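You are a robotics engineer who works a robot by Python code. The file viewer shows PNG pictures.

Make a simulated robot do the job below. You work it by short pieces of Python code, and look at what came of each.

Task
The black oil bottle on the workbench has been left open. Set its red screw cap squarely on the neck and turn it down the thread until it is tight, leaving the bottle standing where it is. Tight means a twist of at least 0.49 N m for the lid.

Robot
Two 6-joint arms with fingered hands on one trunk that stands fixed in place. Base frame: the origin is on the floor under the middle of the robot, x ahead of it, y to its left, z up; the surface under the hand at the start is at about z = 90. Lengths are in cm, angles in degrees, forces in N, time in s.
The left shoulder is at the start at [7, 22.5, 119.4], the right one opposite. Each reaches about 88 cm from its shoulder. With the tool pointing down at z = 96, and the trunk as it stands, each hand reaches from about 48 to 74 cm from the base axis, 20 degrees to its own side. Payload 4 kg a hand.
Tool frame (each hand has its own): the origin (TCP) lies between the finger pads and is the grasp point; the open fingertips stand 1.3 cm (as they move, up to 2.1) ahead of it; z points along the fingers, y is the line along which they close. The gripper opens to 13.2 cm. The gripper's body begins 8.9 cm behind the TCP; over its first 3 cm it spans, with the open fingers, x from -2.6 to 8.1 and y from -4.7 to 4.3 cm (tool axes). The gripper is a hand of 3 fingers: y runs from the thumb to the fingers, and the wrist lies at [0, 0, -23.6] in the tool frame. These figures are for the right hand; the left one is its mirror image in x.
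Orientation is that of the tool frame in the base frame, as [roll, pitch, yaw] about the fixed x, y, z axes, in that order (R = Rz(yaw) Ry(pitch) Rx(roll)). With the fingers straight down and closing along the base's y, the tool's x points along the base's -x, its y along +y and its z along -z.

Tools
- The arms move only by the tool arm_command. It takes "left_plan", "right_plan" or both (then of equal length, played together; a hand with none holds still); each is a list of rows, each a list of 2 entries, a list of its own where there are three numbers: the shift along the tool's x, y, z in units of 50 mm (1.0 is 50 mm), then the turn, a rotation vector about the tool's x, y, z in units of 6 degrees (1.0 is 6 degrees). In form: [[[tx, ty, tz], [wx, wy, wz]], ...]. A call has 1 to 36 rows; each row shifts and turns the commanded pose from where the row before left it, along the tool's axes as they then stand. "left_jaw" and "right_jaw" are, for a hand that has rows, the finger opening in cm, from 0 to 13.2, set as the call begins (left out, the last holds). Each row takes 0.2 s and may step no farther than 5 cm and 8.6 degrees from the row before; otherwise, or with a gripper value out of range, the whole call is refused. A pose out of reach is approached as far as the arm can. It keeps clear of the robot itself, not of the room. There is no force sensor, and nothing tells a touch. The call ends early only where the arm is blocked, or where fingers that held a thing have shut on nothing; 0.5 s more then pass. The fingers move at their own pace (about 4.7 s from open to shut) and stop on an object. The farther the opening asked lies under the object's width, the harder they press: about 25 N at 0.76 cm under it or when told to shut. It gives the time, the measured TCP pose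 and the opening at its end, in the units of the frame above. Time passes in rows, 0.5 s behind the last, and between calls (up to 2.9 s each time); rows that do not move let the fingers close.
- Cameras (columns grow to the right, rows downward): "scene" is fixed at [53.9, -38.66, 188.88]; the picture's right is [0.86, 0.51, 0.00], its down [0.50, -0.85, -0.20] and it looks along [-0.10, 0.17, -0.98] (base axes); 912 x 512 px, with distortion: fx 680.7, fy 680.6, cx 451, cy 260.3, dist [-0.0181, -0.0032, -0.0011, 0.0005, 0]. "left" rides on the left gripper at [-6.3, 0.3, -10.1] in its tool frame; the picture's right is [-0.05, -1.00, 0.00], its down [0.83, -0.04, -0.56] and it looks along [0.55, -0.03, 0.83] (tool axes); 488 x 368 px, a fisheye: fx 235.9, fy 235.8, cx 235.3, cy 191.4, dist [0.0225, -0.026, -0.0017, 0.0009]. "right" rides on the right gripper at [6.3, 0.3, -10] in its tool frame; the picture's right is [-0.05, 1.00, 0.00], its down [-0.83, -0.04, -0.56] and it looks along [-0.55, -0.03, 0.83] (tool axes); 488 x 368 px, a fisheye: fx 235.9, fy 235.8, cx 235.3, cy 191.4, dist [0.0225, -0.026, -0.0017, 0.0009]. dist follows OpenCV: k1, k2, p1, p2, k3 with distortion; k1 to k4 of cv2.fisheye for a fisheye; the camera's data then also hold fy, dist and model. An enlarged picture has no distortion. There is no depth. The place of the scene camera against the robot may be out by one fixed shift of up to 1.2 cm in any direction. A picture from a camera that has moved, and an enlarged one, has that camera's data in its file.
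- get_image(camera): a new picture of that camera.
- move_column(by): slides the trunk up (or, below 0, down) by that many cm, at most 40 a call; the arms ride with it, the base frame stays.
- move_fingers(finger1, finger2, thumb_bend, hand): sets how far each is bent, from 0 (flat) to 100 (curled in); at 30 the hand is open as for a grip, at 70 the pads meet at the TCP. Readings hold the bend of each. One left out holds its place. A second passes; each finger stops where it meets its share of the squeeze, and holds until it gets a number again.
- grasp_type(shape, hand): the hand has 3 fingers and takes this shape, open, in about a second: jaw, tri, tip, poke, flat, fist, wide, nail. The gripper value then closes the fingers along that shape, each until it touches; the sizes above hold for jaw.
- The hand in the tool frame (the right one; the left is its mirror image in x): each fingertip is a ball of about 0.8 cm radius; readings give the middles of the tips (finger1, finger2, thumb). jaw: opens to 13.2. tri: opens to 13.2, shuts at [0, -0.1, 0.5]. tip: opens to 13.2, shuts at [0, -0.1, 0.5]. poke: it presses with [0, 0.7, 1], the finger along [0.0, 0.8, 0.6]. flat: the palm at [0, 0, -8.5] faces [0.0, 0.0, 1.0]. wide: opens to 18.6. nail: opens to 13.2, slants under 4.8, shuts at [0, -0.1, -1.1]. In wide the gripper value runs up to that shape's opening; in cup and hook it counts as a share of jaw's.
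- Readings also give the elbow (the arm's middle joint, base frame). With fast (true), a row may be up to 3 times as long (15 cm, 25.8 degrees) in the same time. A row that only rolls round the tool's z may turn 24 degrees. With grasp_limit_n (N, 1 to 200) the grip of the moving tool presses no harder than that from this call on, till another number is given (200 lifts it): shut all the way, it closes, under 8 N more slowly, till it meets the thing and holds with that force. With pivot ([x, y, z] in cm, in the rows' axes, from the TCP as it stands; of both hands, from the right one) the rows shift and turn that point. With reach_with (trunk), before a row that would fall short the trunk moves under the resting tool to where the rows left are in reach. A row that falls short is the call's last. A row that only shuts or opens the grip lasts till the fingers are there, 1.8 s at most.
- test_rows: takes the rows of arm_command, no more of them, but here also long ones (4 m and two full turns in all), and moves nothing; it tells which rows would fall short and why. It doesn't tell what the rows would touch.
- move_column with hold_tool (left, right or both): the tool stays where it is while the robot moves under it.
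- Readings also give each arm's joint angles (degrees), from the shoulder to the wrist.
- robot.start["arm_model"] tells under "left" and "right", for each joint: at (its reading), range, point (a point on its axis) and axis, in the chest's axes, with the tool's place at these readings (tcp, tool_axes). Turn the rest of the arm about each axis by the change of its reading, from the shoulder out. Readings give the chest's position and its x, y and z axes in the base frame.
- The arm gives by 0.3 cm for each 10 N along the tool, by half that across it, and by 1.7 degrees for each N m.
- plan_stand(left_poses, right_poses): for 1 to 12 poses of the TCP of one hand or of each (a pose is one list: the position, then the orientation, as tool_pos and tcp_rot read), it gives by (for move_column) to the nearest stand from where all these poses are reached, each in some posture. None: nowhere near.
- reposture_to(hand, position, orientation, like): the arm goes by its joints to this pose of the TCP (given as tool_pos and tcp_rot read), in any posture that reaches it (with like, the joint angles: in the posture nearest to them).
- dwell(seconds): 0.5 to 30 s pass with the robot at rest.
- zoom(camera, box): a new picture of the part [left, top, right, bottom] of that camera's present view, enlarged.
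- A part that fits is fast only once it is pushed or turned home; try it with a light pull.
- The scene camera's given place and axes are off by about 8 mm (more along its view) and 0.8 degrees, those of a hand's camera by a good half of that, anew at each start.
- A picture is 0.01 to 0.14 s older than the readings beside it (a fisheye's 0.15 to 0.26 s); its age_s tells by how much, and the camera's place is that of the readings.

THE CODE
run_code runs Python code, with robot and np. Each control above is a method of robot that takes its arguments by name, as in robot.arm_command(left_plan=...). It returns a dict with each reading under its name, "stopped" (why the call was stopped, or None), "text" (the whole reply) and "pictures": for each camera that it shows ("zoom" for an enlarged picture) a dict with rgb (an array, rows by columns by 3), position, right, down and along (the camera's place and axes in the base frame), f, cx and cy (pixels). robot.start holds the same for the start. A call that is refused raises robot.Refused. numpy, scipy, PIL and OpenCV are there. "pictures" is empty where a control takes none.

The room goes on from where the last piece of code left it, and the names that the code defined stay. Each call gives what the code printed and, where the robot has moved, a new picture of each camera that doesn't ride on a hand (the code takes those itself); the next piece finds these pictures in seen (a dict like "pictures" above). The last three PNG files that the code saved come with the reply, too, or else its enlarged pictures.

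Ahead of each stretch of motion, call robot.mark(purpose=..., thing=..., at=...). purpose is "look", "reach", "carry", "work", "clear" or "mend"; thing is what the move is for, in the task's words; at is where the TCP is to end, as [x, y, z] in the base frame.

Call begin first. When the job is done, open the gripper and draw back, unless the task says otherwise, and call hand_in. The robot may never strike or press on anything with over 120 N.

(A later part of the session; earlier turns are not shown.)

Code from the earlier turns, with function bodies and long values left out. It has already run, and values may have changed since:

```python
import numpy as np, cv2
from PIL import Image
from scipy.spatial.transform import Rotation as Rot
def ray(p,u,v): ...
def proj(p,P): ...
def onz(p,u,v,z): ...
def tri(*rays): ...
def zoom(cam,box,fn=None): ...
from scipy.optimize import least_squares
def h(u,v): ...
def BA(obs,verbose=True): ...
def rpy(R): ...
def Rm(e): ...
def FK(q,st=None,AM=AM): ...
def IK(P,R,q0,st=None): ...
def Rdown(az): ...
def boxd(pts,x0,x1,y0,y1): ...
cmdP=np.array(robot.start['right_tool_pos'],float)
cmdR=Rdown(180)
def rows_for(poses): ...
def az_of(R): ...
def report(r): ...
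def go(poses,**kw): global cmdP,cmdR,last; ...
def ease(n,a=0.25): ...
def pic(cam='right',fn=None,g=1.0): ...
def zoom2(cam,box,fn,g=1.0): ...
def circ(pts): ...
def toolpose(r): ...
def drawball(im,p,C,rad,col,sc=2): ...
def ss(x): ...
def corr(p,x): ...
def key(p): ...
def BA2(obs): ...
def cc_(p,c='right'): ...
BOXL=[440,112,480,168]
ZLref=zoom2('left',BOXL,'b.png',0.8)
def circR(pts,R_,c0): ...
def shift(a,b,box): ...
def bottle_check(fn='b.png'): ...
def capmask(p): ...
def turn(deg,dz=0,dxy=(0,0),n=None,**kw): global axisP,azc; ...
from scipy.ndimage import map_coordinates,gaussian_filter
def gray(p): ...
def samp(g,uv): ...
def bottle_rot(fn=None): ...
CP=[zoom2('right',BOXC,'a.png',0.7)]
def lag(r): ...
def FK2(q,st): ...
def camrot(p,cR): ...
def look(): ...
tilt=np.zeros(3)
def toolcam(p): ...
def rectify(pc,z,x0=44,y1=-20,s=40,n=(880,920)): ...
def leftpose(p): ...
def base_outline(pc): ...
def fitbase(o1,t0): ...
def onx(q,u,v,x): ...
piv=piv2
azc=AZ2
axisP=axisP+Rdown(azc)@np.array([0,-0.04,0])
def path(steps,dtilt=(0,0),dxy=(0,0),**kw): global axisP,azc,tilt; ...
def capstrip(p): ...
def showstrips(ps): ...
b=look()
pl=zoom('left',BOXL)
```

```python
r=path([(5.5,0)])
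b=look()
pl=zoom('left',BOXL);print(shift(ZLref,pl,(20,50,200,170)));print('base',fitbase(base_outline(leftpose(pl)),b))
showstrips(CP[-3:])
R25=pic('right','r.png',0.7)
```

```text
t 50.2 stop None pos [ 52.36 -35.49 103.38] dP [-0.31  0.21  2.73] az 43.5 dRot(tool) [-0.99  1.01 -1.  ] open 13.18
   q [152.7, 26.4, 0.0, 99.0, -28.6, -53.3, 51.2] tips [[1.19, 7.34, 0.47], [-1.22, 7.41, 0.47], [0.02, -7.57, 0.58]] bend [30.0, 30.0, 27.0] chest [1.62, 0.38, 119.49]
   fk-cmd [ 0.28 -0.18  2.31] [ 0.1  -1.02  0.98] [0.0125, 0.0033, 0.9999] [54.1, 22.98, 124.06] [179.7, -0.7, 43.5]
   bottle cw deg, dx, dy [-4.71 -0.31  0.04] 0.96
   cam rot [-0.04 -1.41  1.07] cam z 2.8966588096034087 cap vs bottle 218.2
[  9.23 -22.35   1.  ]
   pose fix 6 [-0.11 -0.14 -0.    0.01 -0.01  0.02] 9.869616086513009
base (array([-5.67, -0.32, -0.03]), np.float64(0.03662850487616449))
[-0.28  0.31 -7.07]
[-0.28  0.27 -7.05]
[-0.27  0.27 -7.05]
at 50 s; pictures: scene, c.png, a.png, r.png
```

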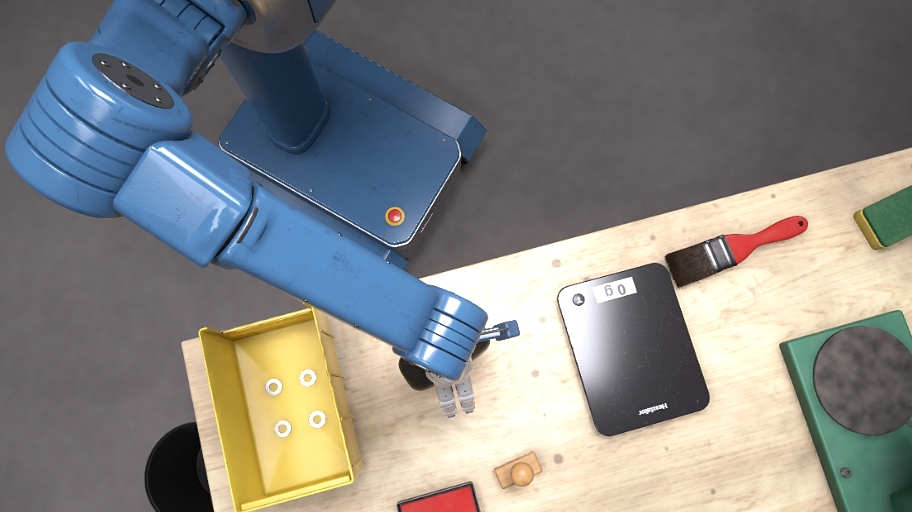

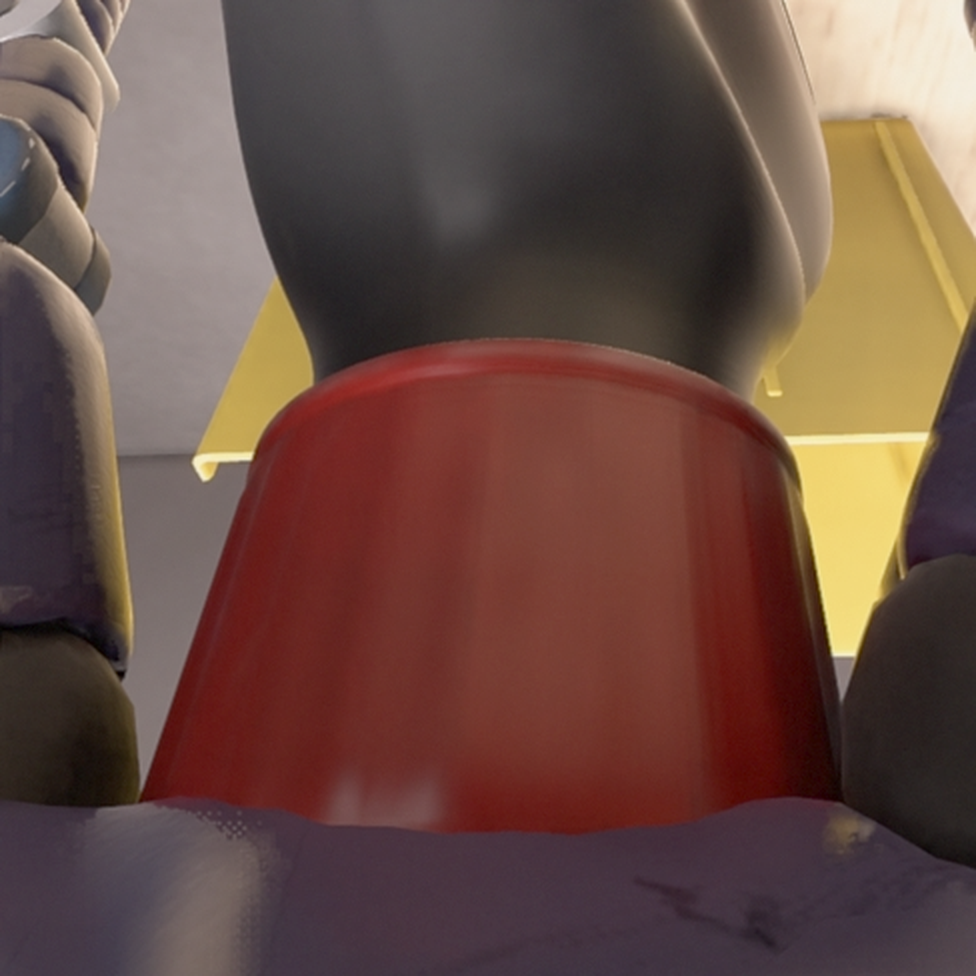

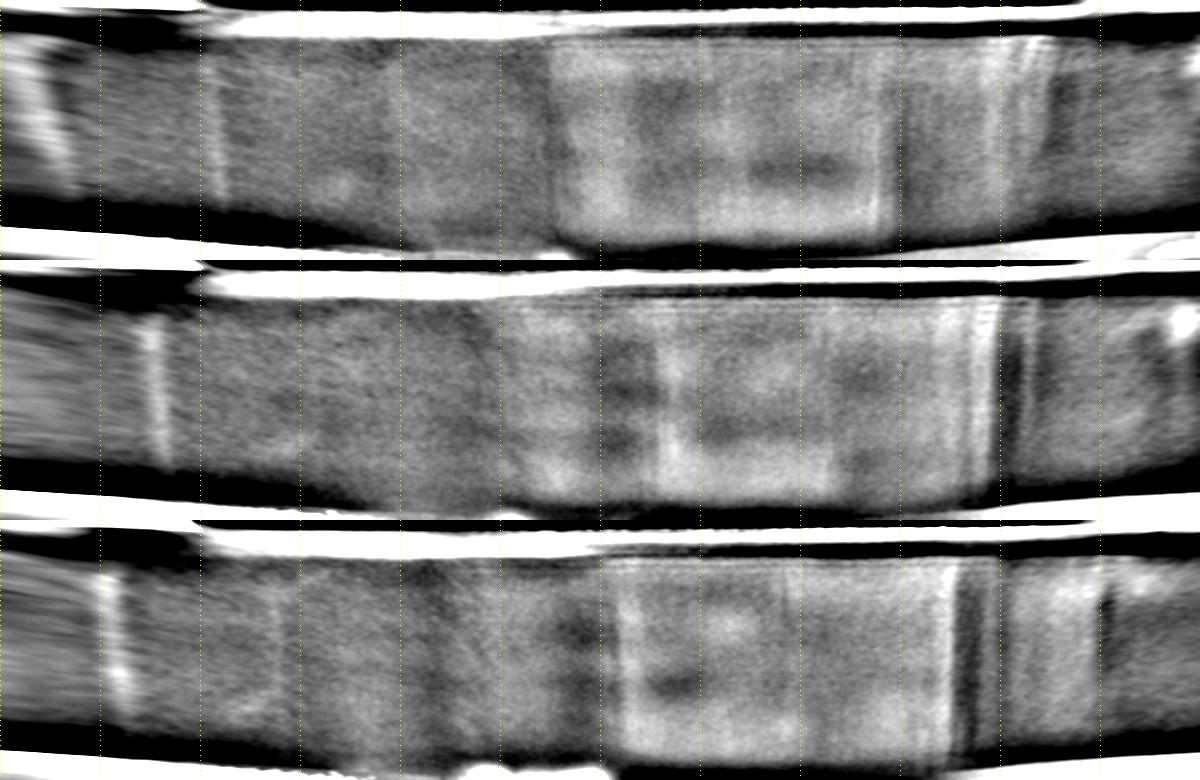

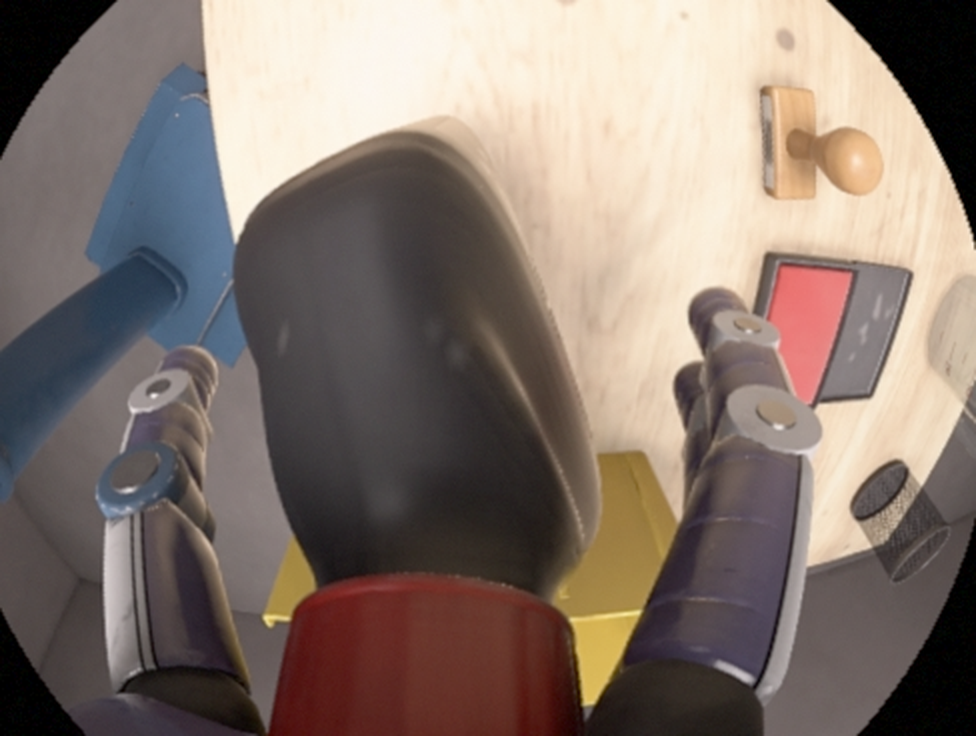

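```python
b=look()
pl=zoom('left',BOXL);print(shift(ZLref,pl,(20,50,200,170)));print('base',fitbase(base_outline(leftpose(pl)),b))
showstrips(CP[-3:])
print(shift(CP[-2],CP[-1],(170,400,250,490)),CP[-1]['age_s'])
ZY0=zoom2('right',[330,10,450,130],'b.png')
```

```text
bottle cw deg, dx, dy [-4.71 -0.31  0.04] 0.96
   cam rot [-0.04 -1.41  1.07] cam z 2.8966588096034087 cap vs bottle 218.2
[  9.21 -22.36   1.  ]
   pose fix 6 [-0.1  -0.14 -0.    0.01 -0.01  0.03] 9.996824216712955
base (array([-5.68, -0.32, -0.04]), np.float64(0.0351514099763283))
[-0.28  0.27 -7.05]
[-0.27  0.27 -7.05]
[-0.27  0.27 -7.05]
[0.   0.02 1.  ] 0.248
at 50 s; pictures: c.png, a.png, b.png
```

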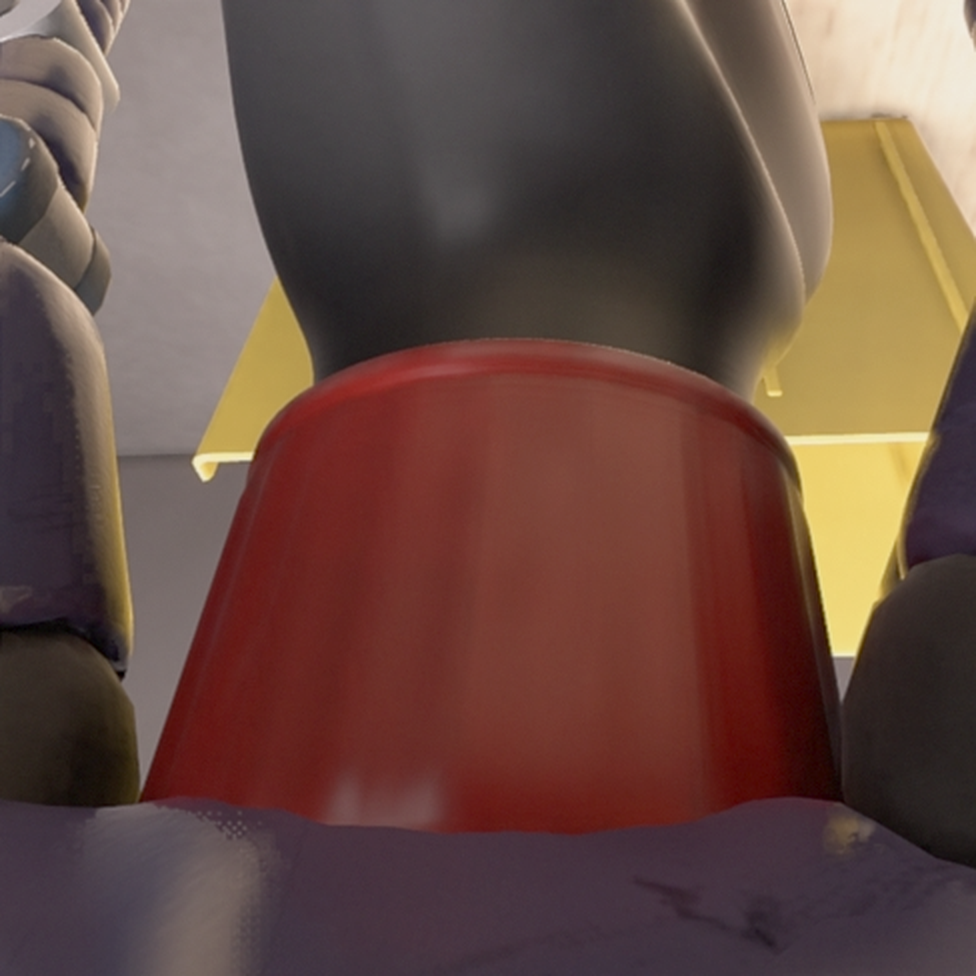

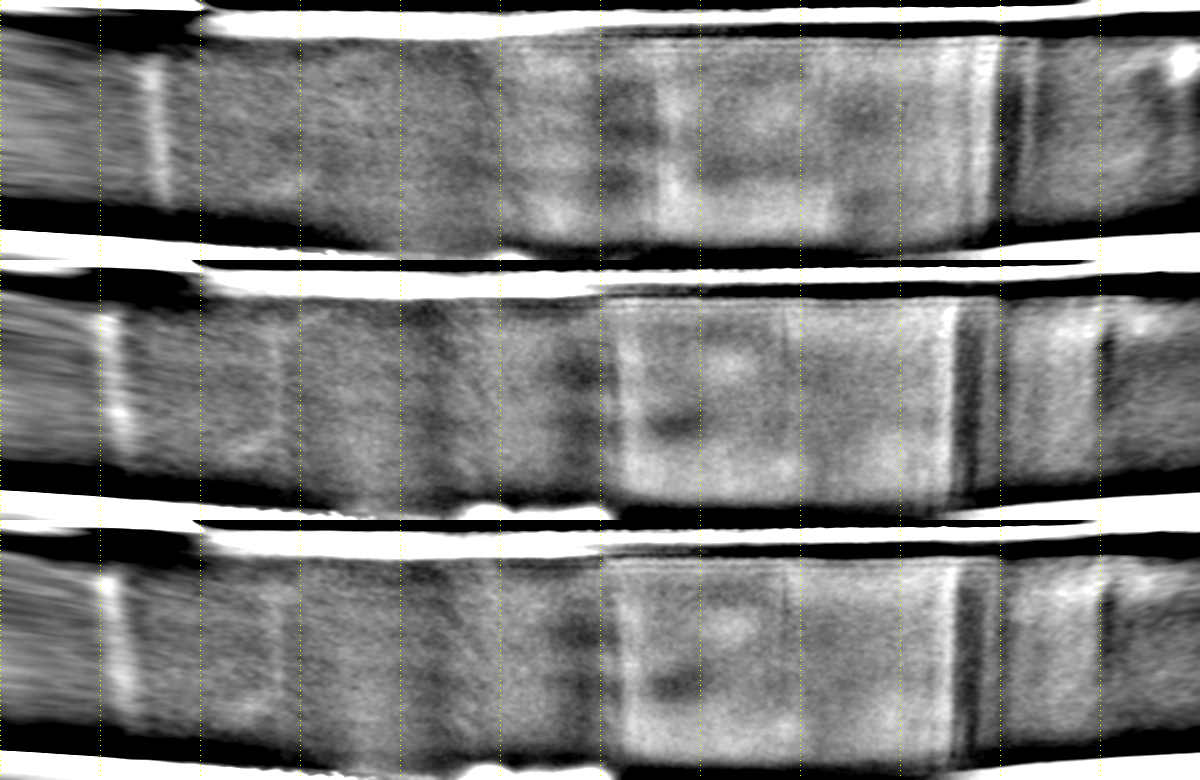

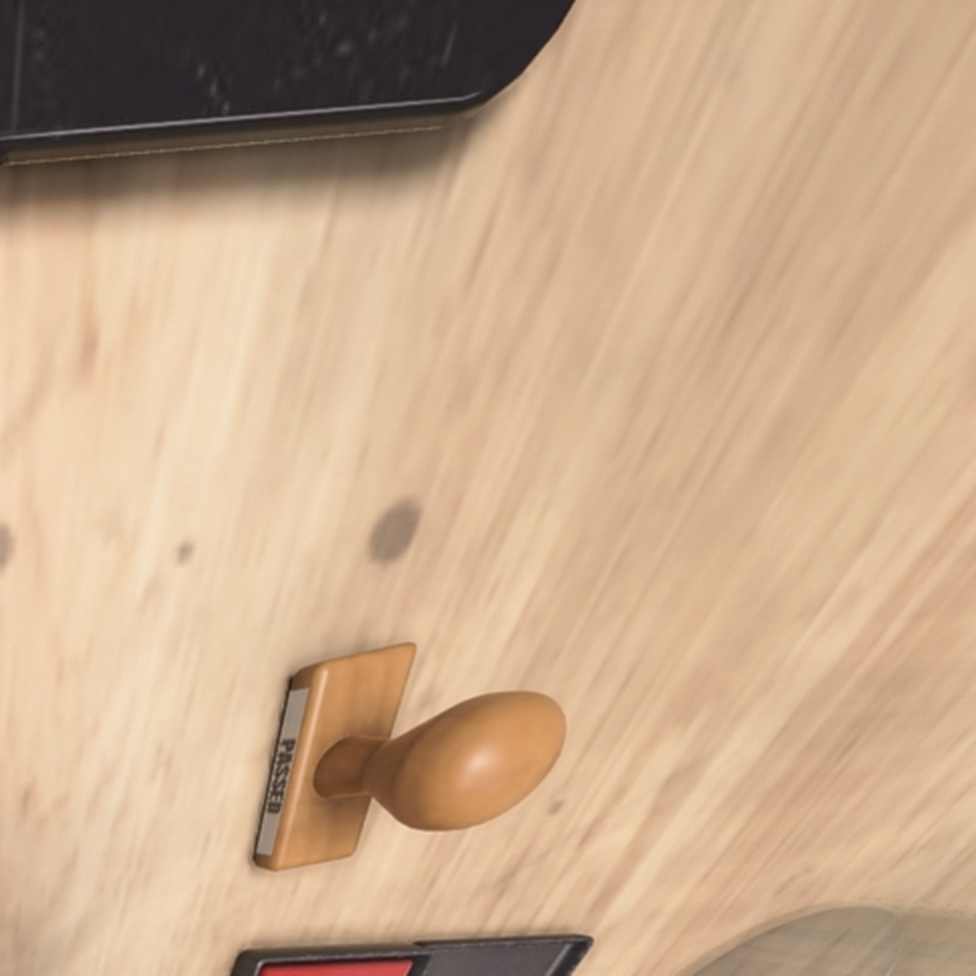

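```python
A=cmdP.copy();B=np.array([54.7,-23.5,124.0])
robot.mark(purpose='clear',thing='red screw cap',at=[54.7,-23.5,124.0])
dzs=[0.4,1.0,1.7,2.4,3.1,4.0,5.3,7,9,11.2,13.5,15.8,18,19.9,21.4,22.4,23.0,B[2]-A[2]]
lat=[0]*10+[.02,.09,.22,.41,.62,.81,.94,1]
poses=[]
for dz,l in zip(dzs,lat):
    u=min(1,dz/2.8)
    R=Rot.from_rotvec(np.radians(tilt*(1-u))).as_matrix()@Rdown(azc)
    A2=A+np.array([-.12,.08,0])*u
    poses.append((np.array([A2[0]+(B[0]-A2[0])*l,A2[1]+(B[1]-A2[1])*l,A[2]+dz]),R))
r=go(poses);tilt=np.zeros(3)
bottle_rot()
ZE=zoom('scene',[385,280,565,400],'a.png')
RE=pic('right','r.png',0.7)
u,v=proj(cc_(RE),[52.4,-35.7,111])[0]
ZRE=zoom2('right',[int(u-35),int(v-35),int(u+35),int(v+35)],'c.png',0.6)
```

```text
t 54.2 stop None pos [ 54.41 -23.38 123.97] dP [-0.29  0.12 -0.03] az 42.7 dRot(tool) [ 0.1 -0.  -0.2] open 13.18
   q [162.0, 1.4, 0.0, 78.1, -1.2, -82.9, 47.2] tips [[1.19, 7.34, 0.47], [-1.22, 7.41, 0.47], [0.02, -7.57, 0.58]] bend [30.0, 30.0, 27.0] chest [2.34, 0.08, 119.48]
   bottle cw deg, dx, dy [-3.55 -0.37  0.08] 0.97
at 54 s; pictures: scene, a.png, r.png, c.png
```

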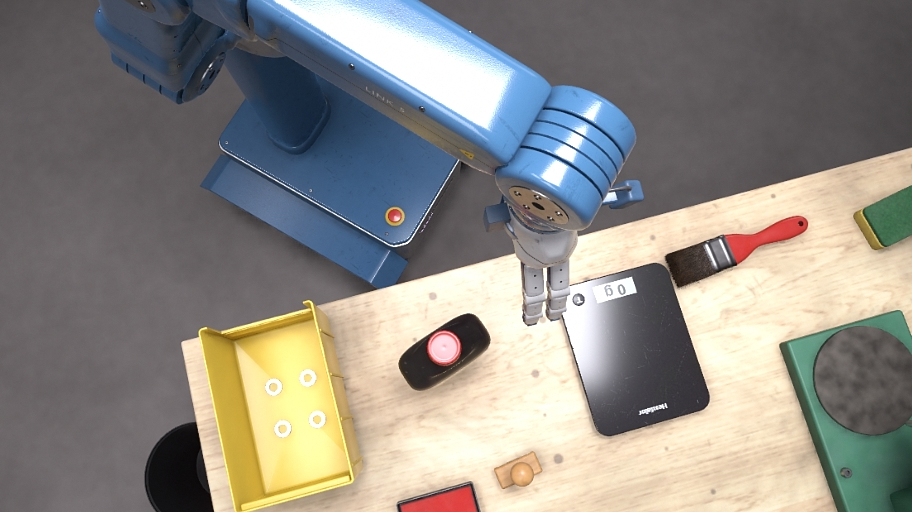

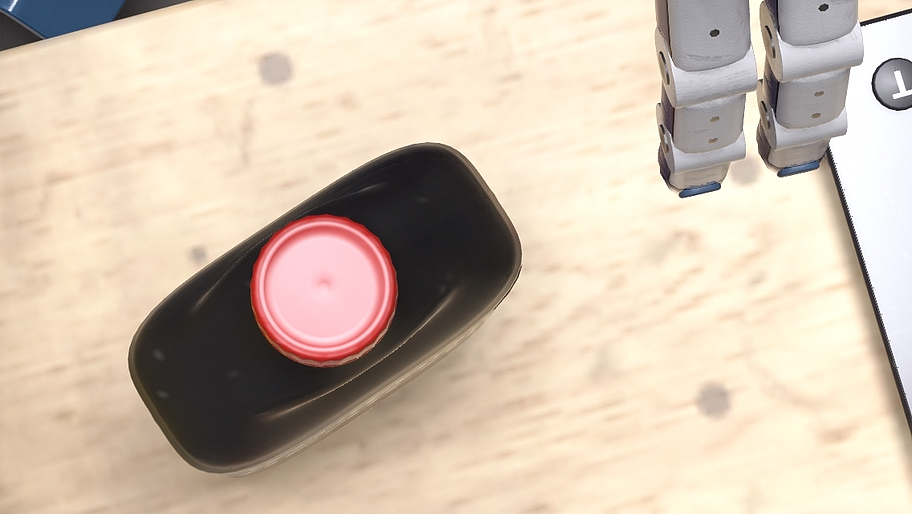

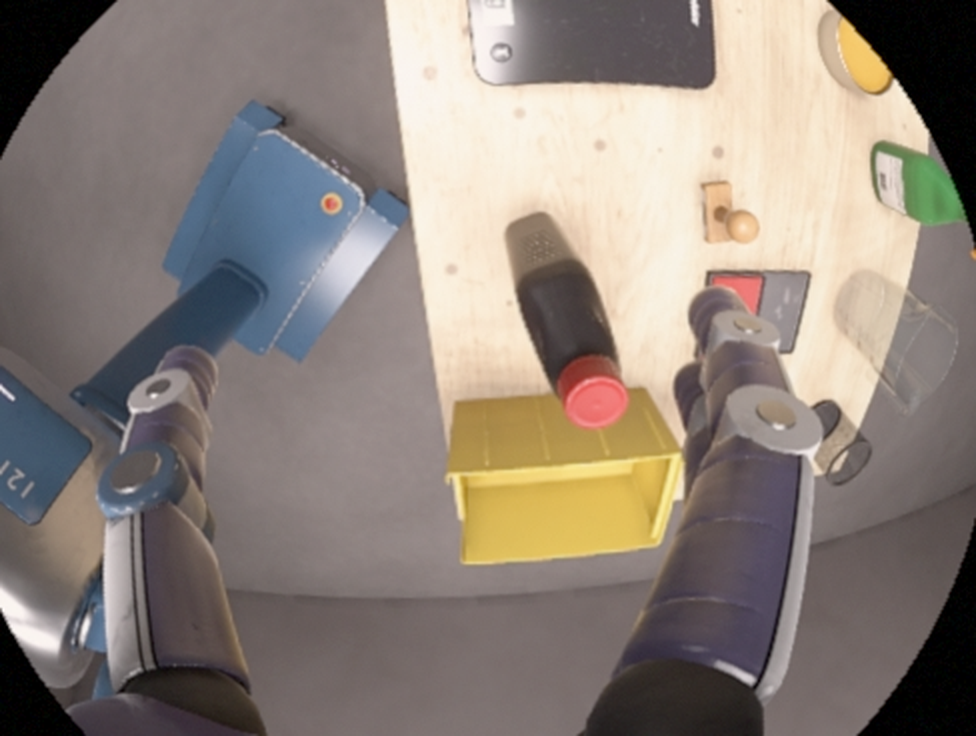

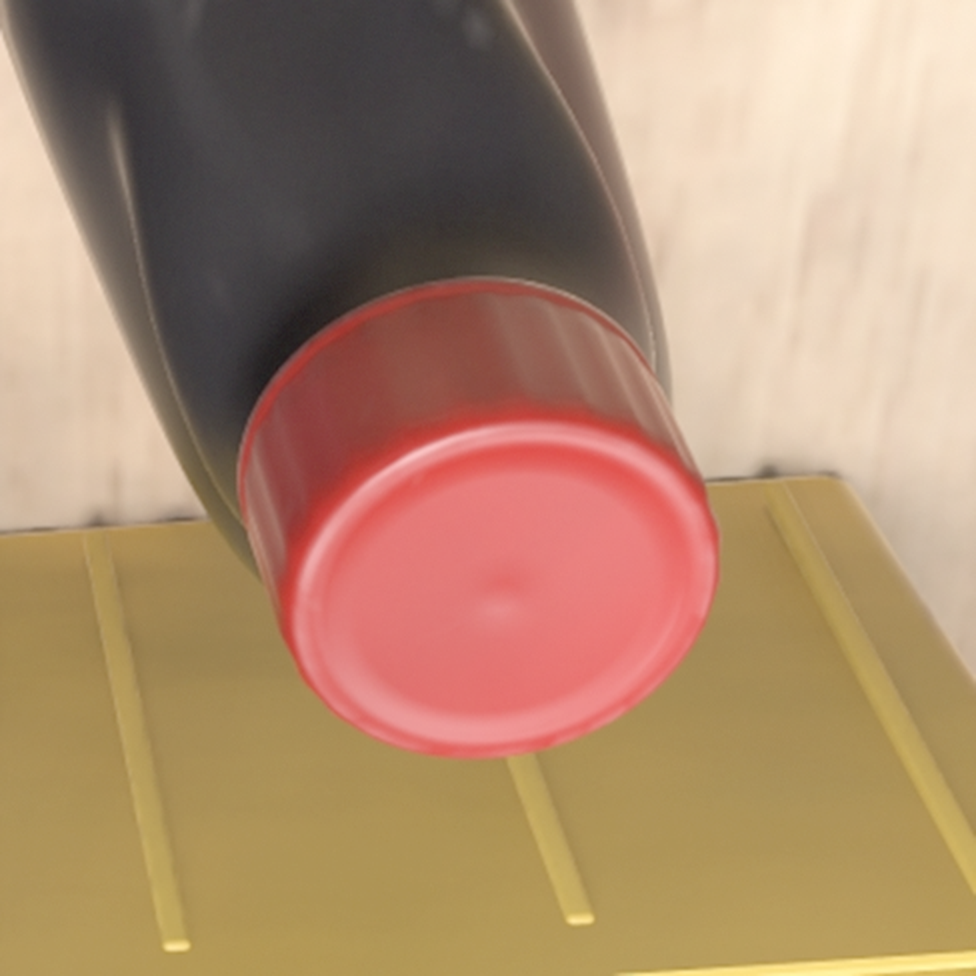

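Request:
hand_in()

```text
Handed in.
```

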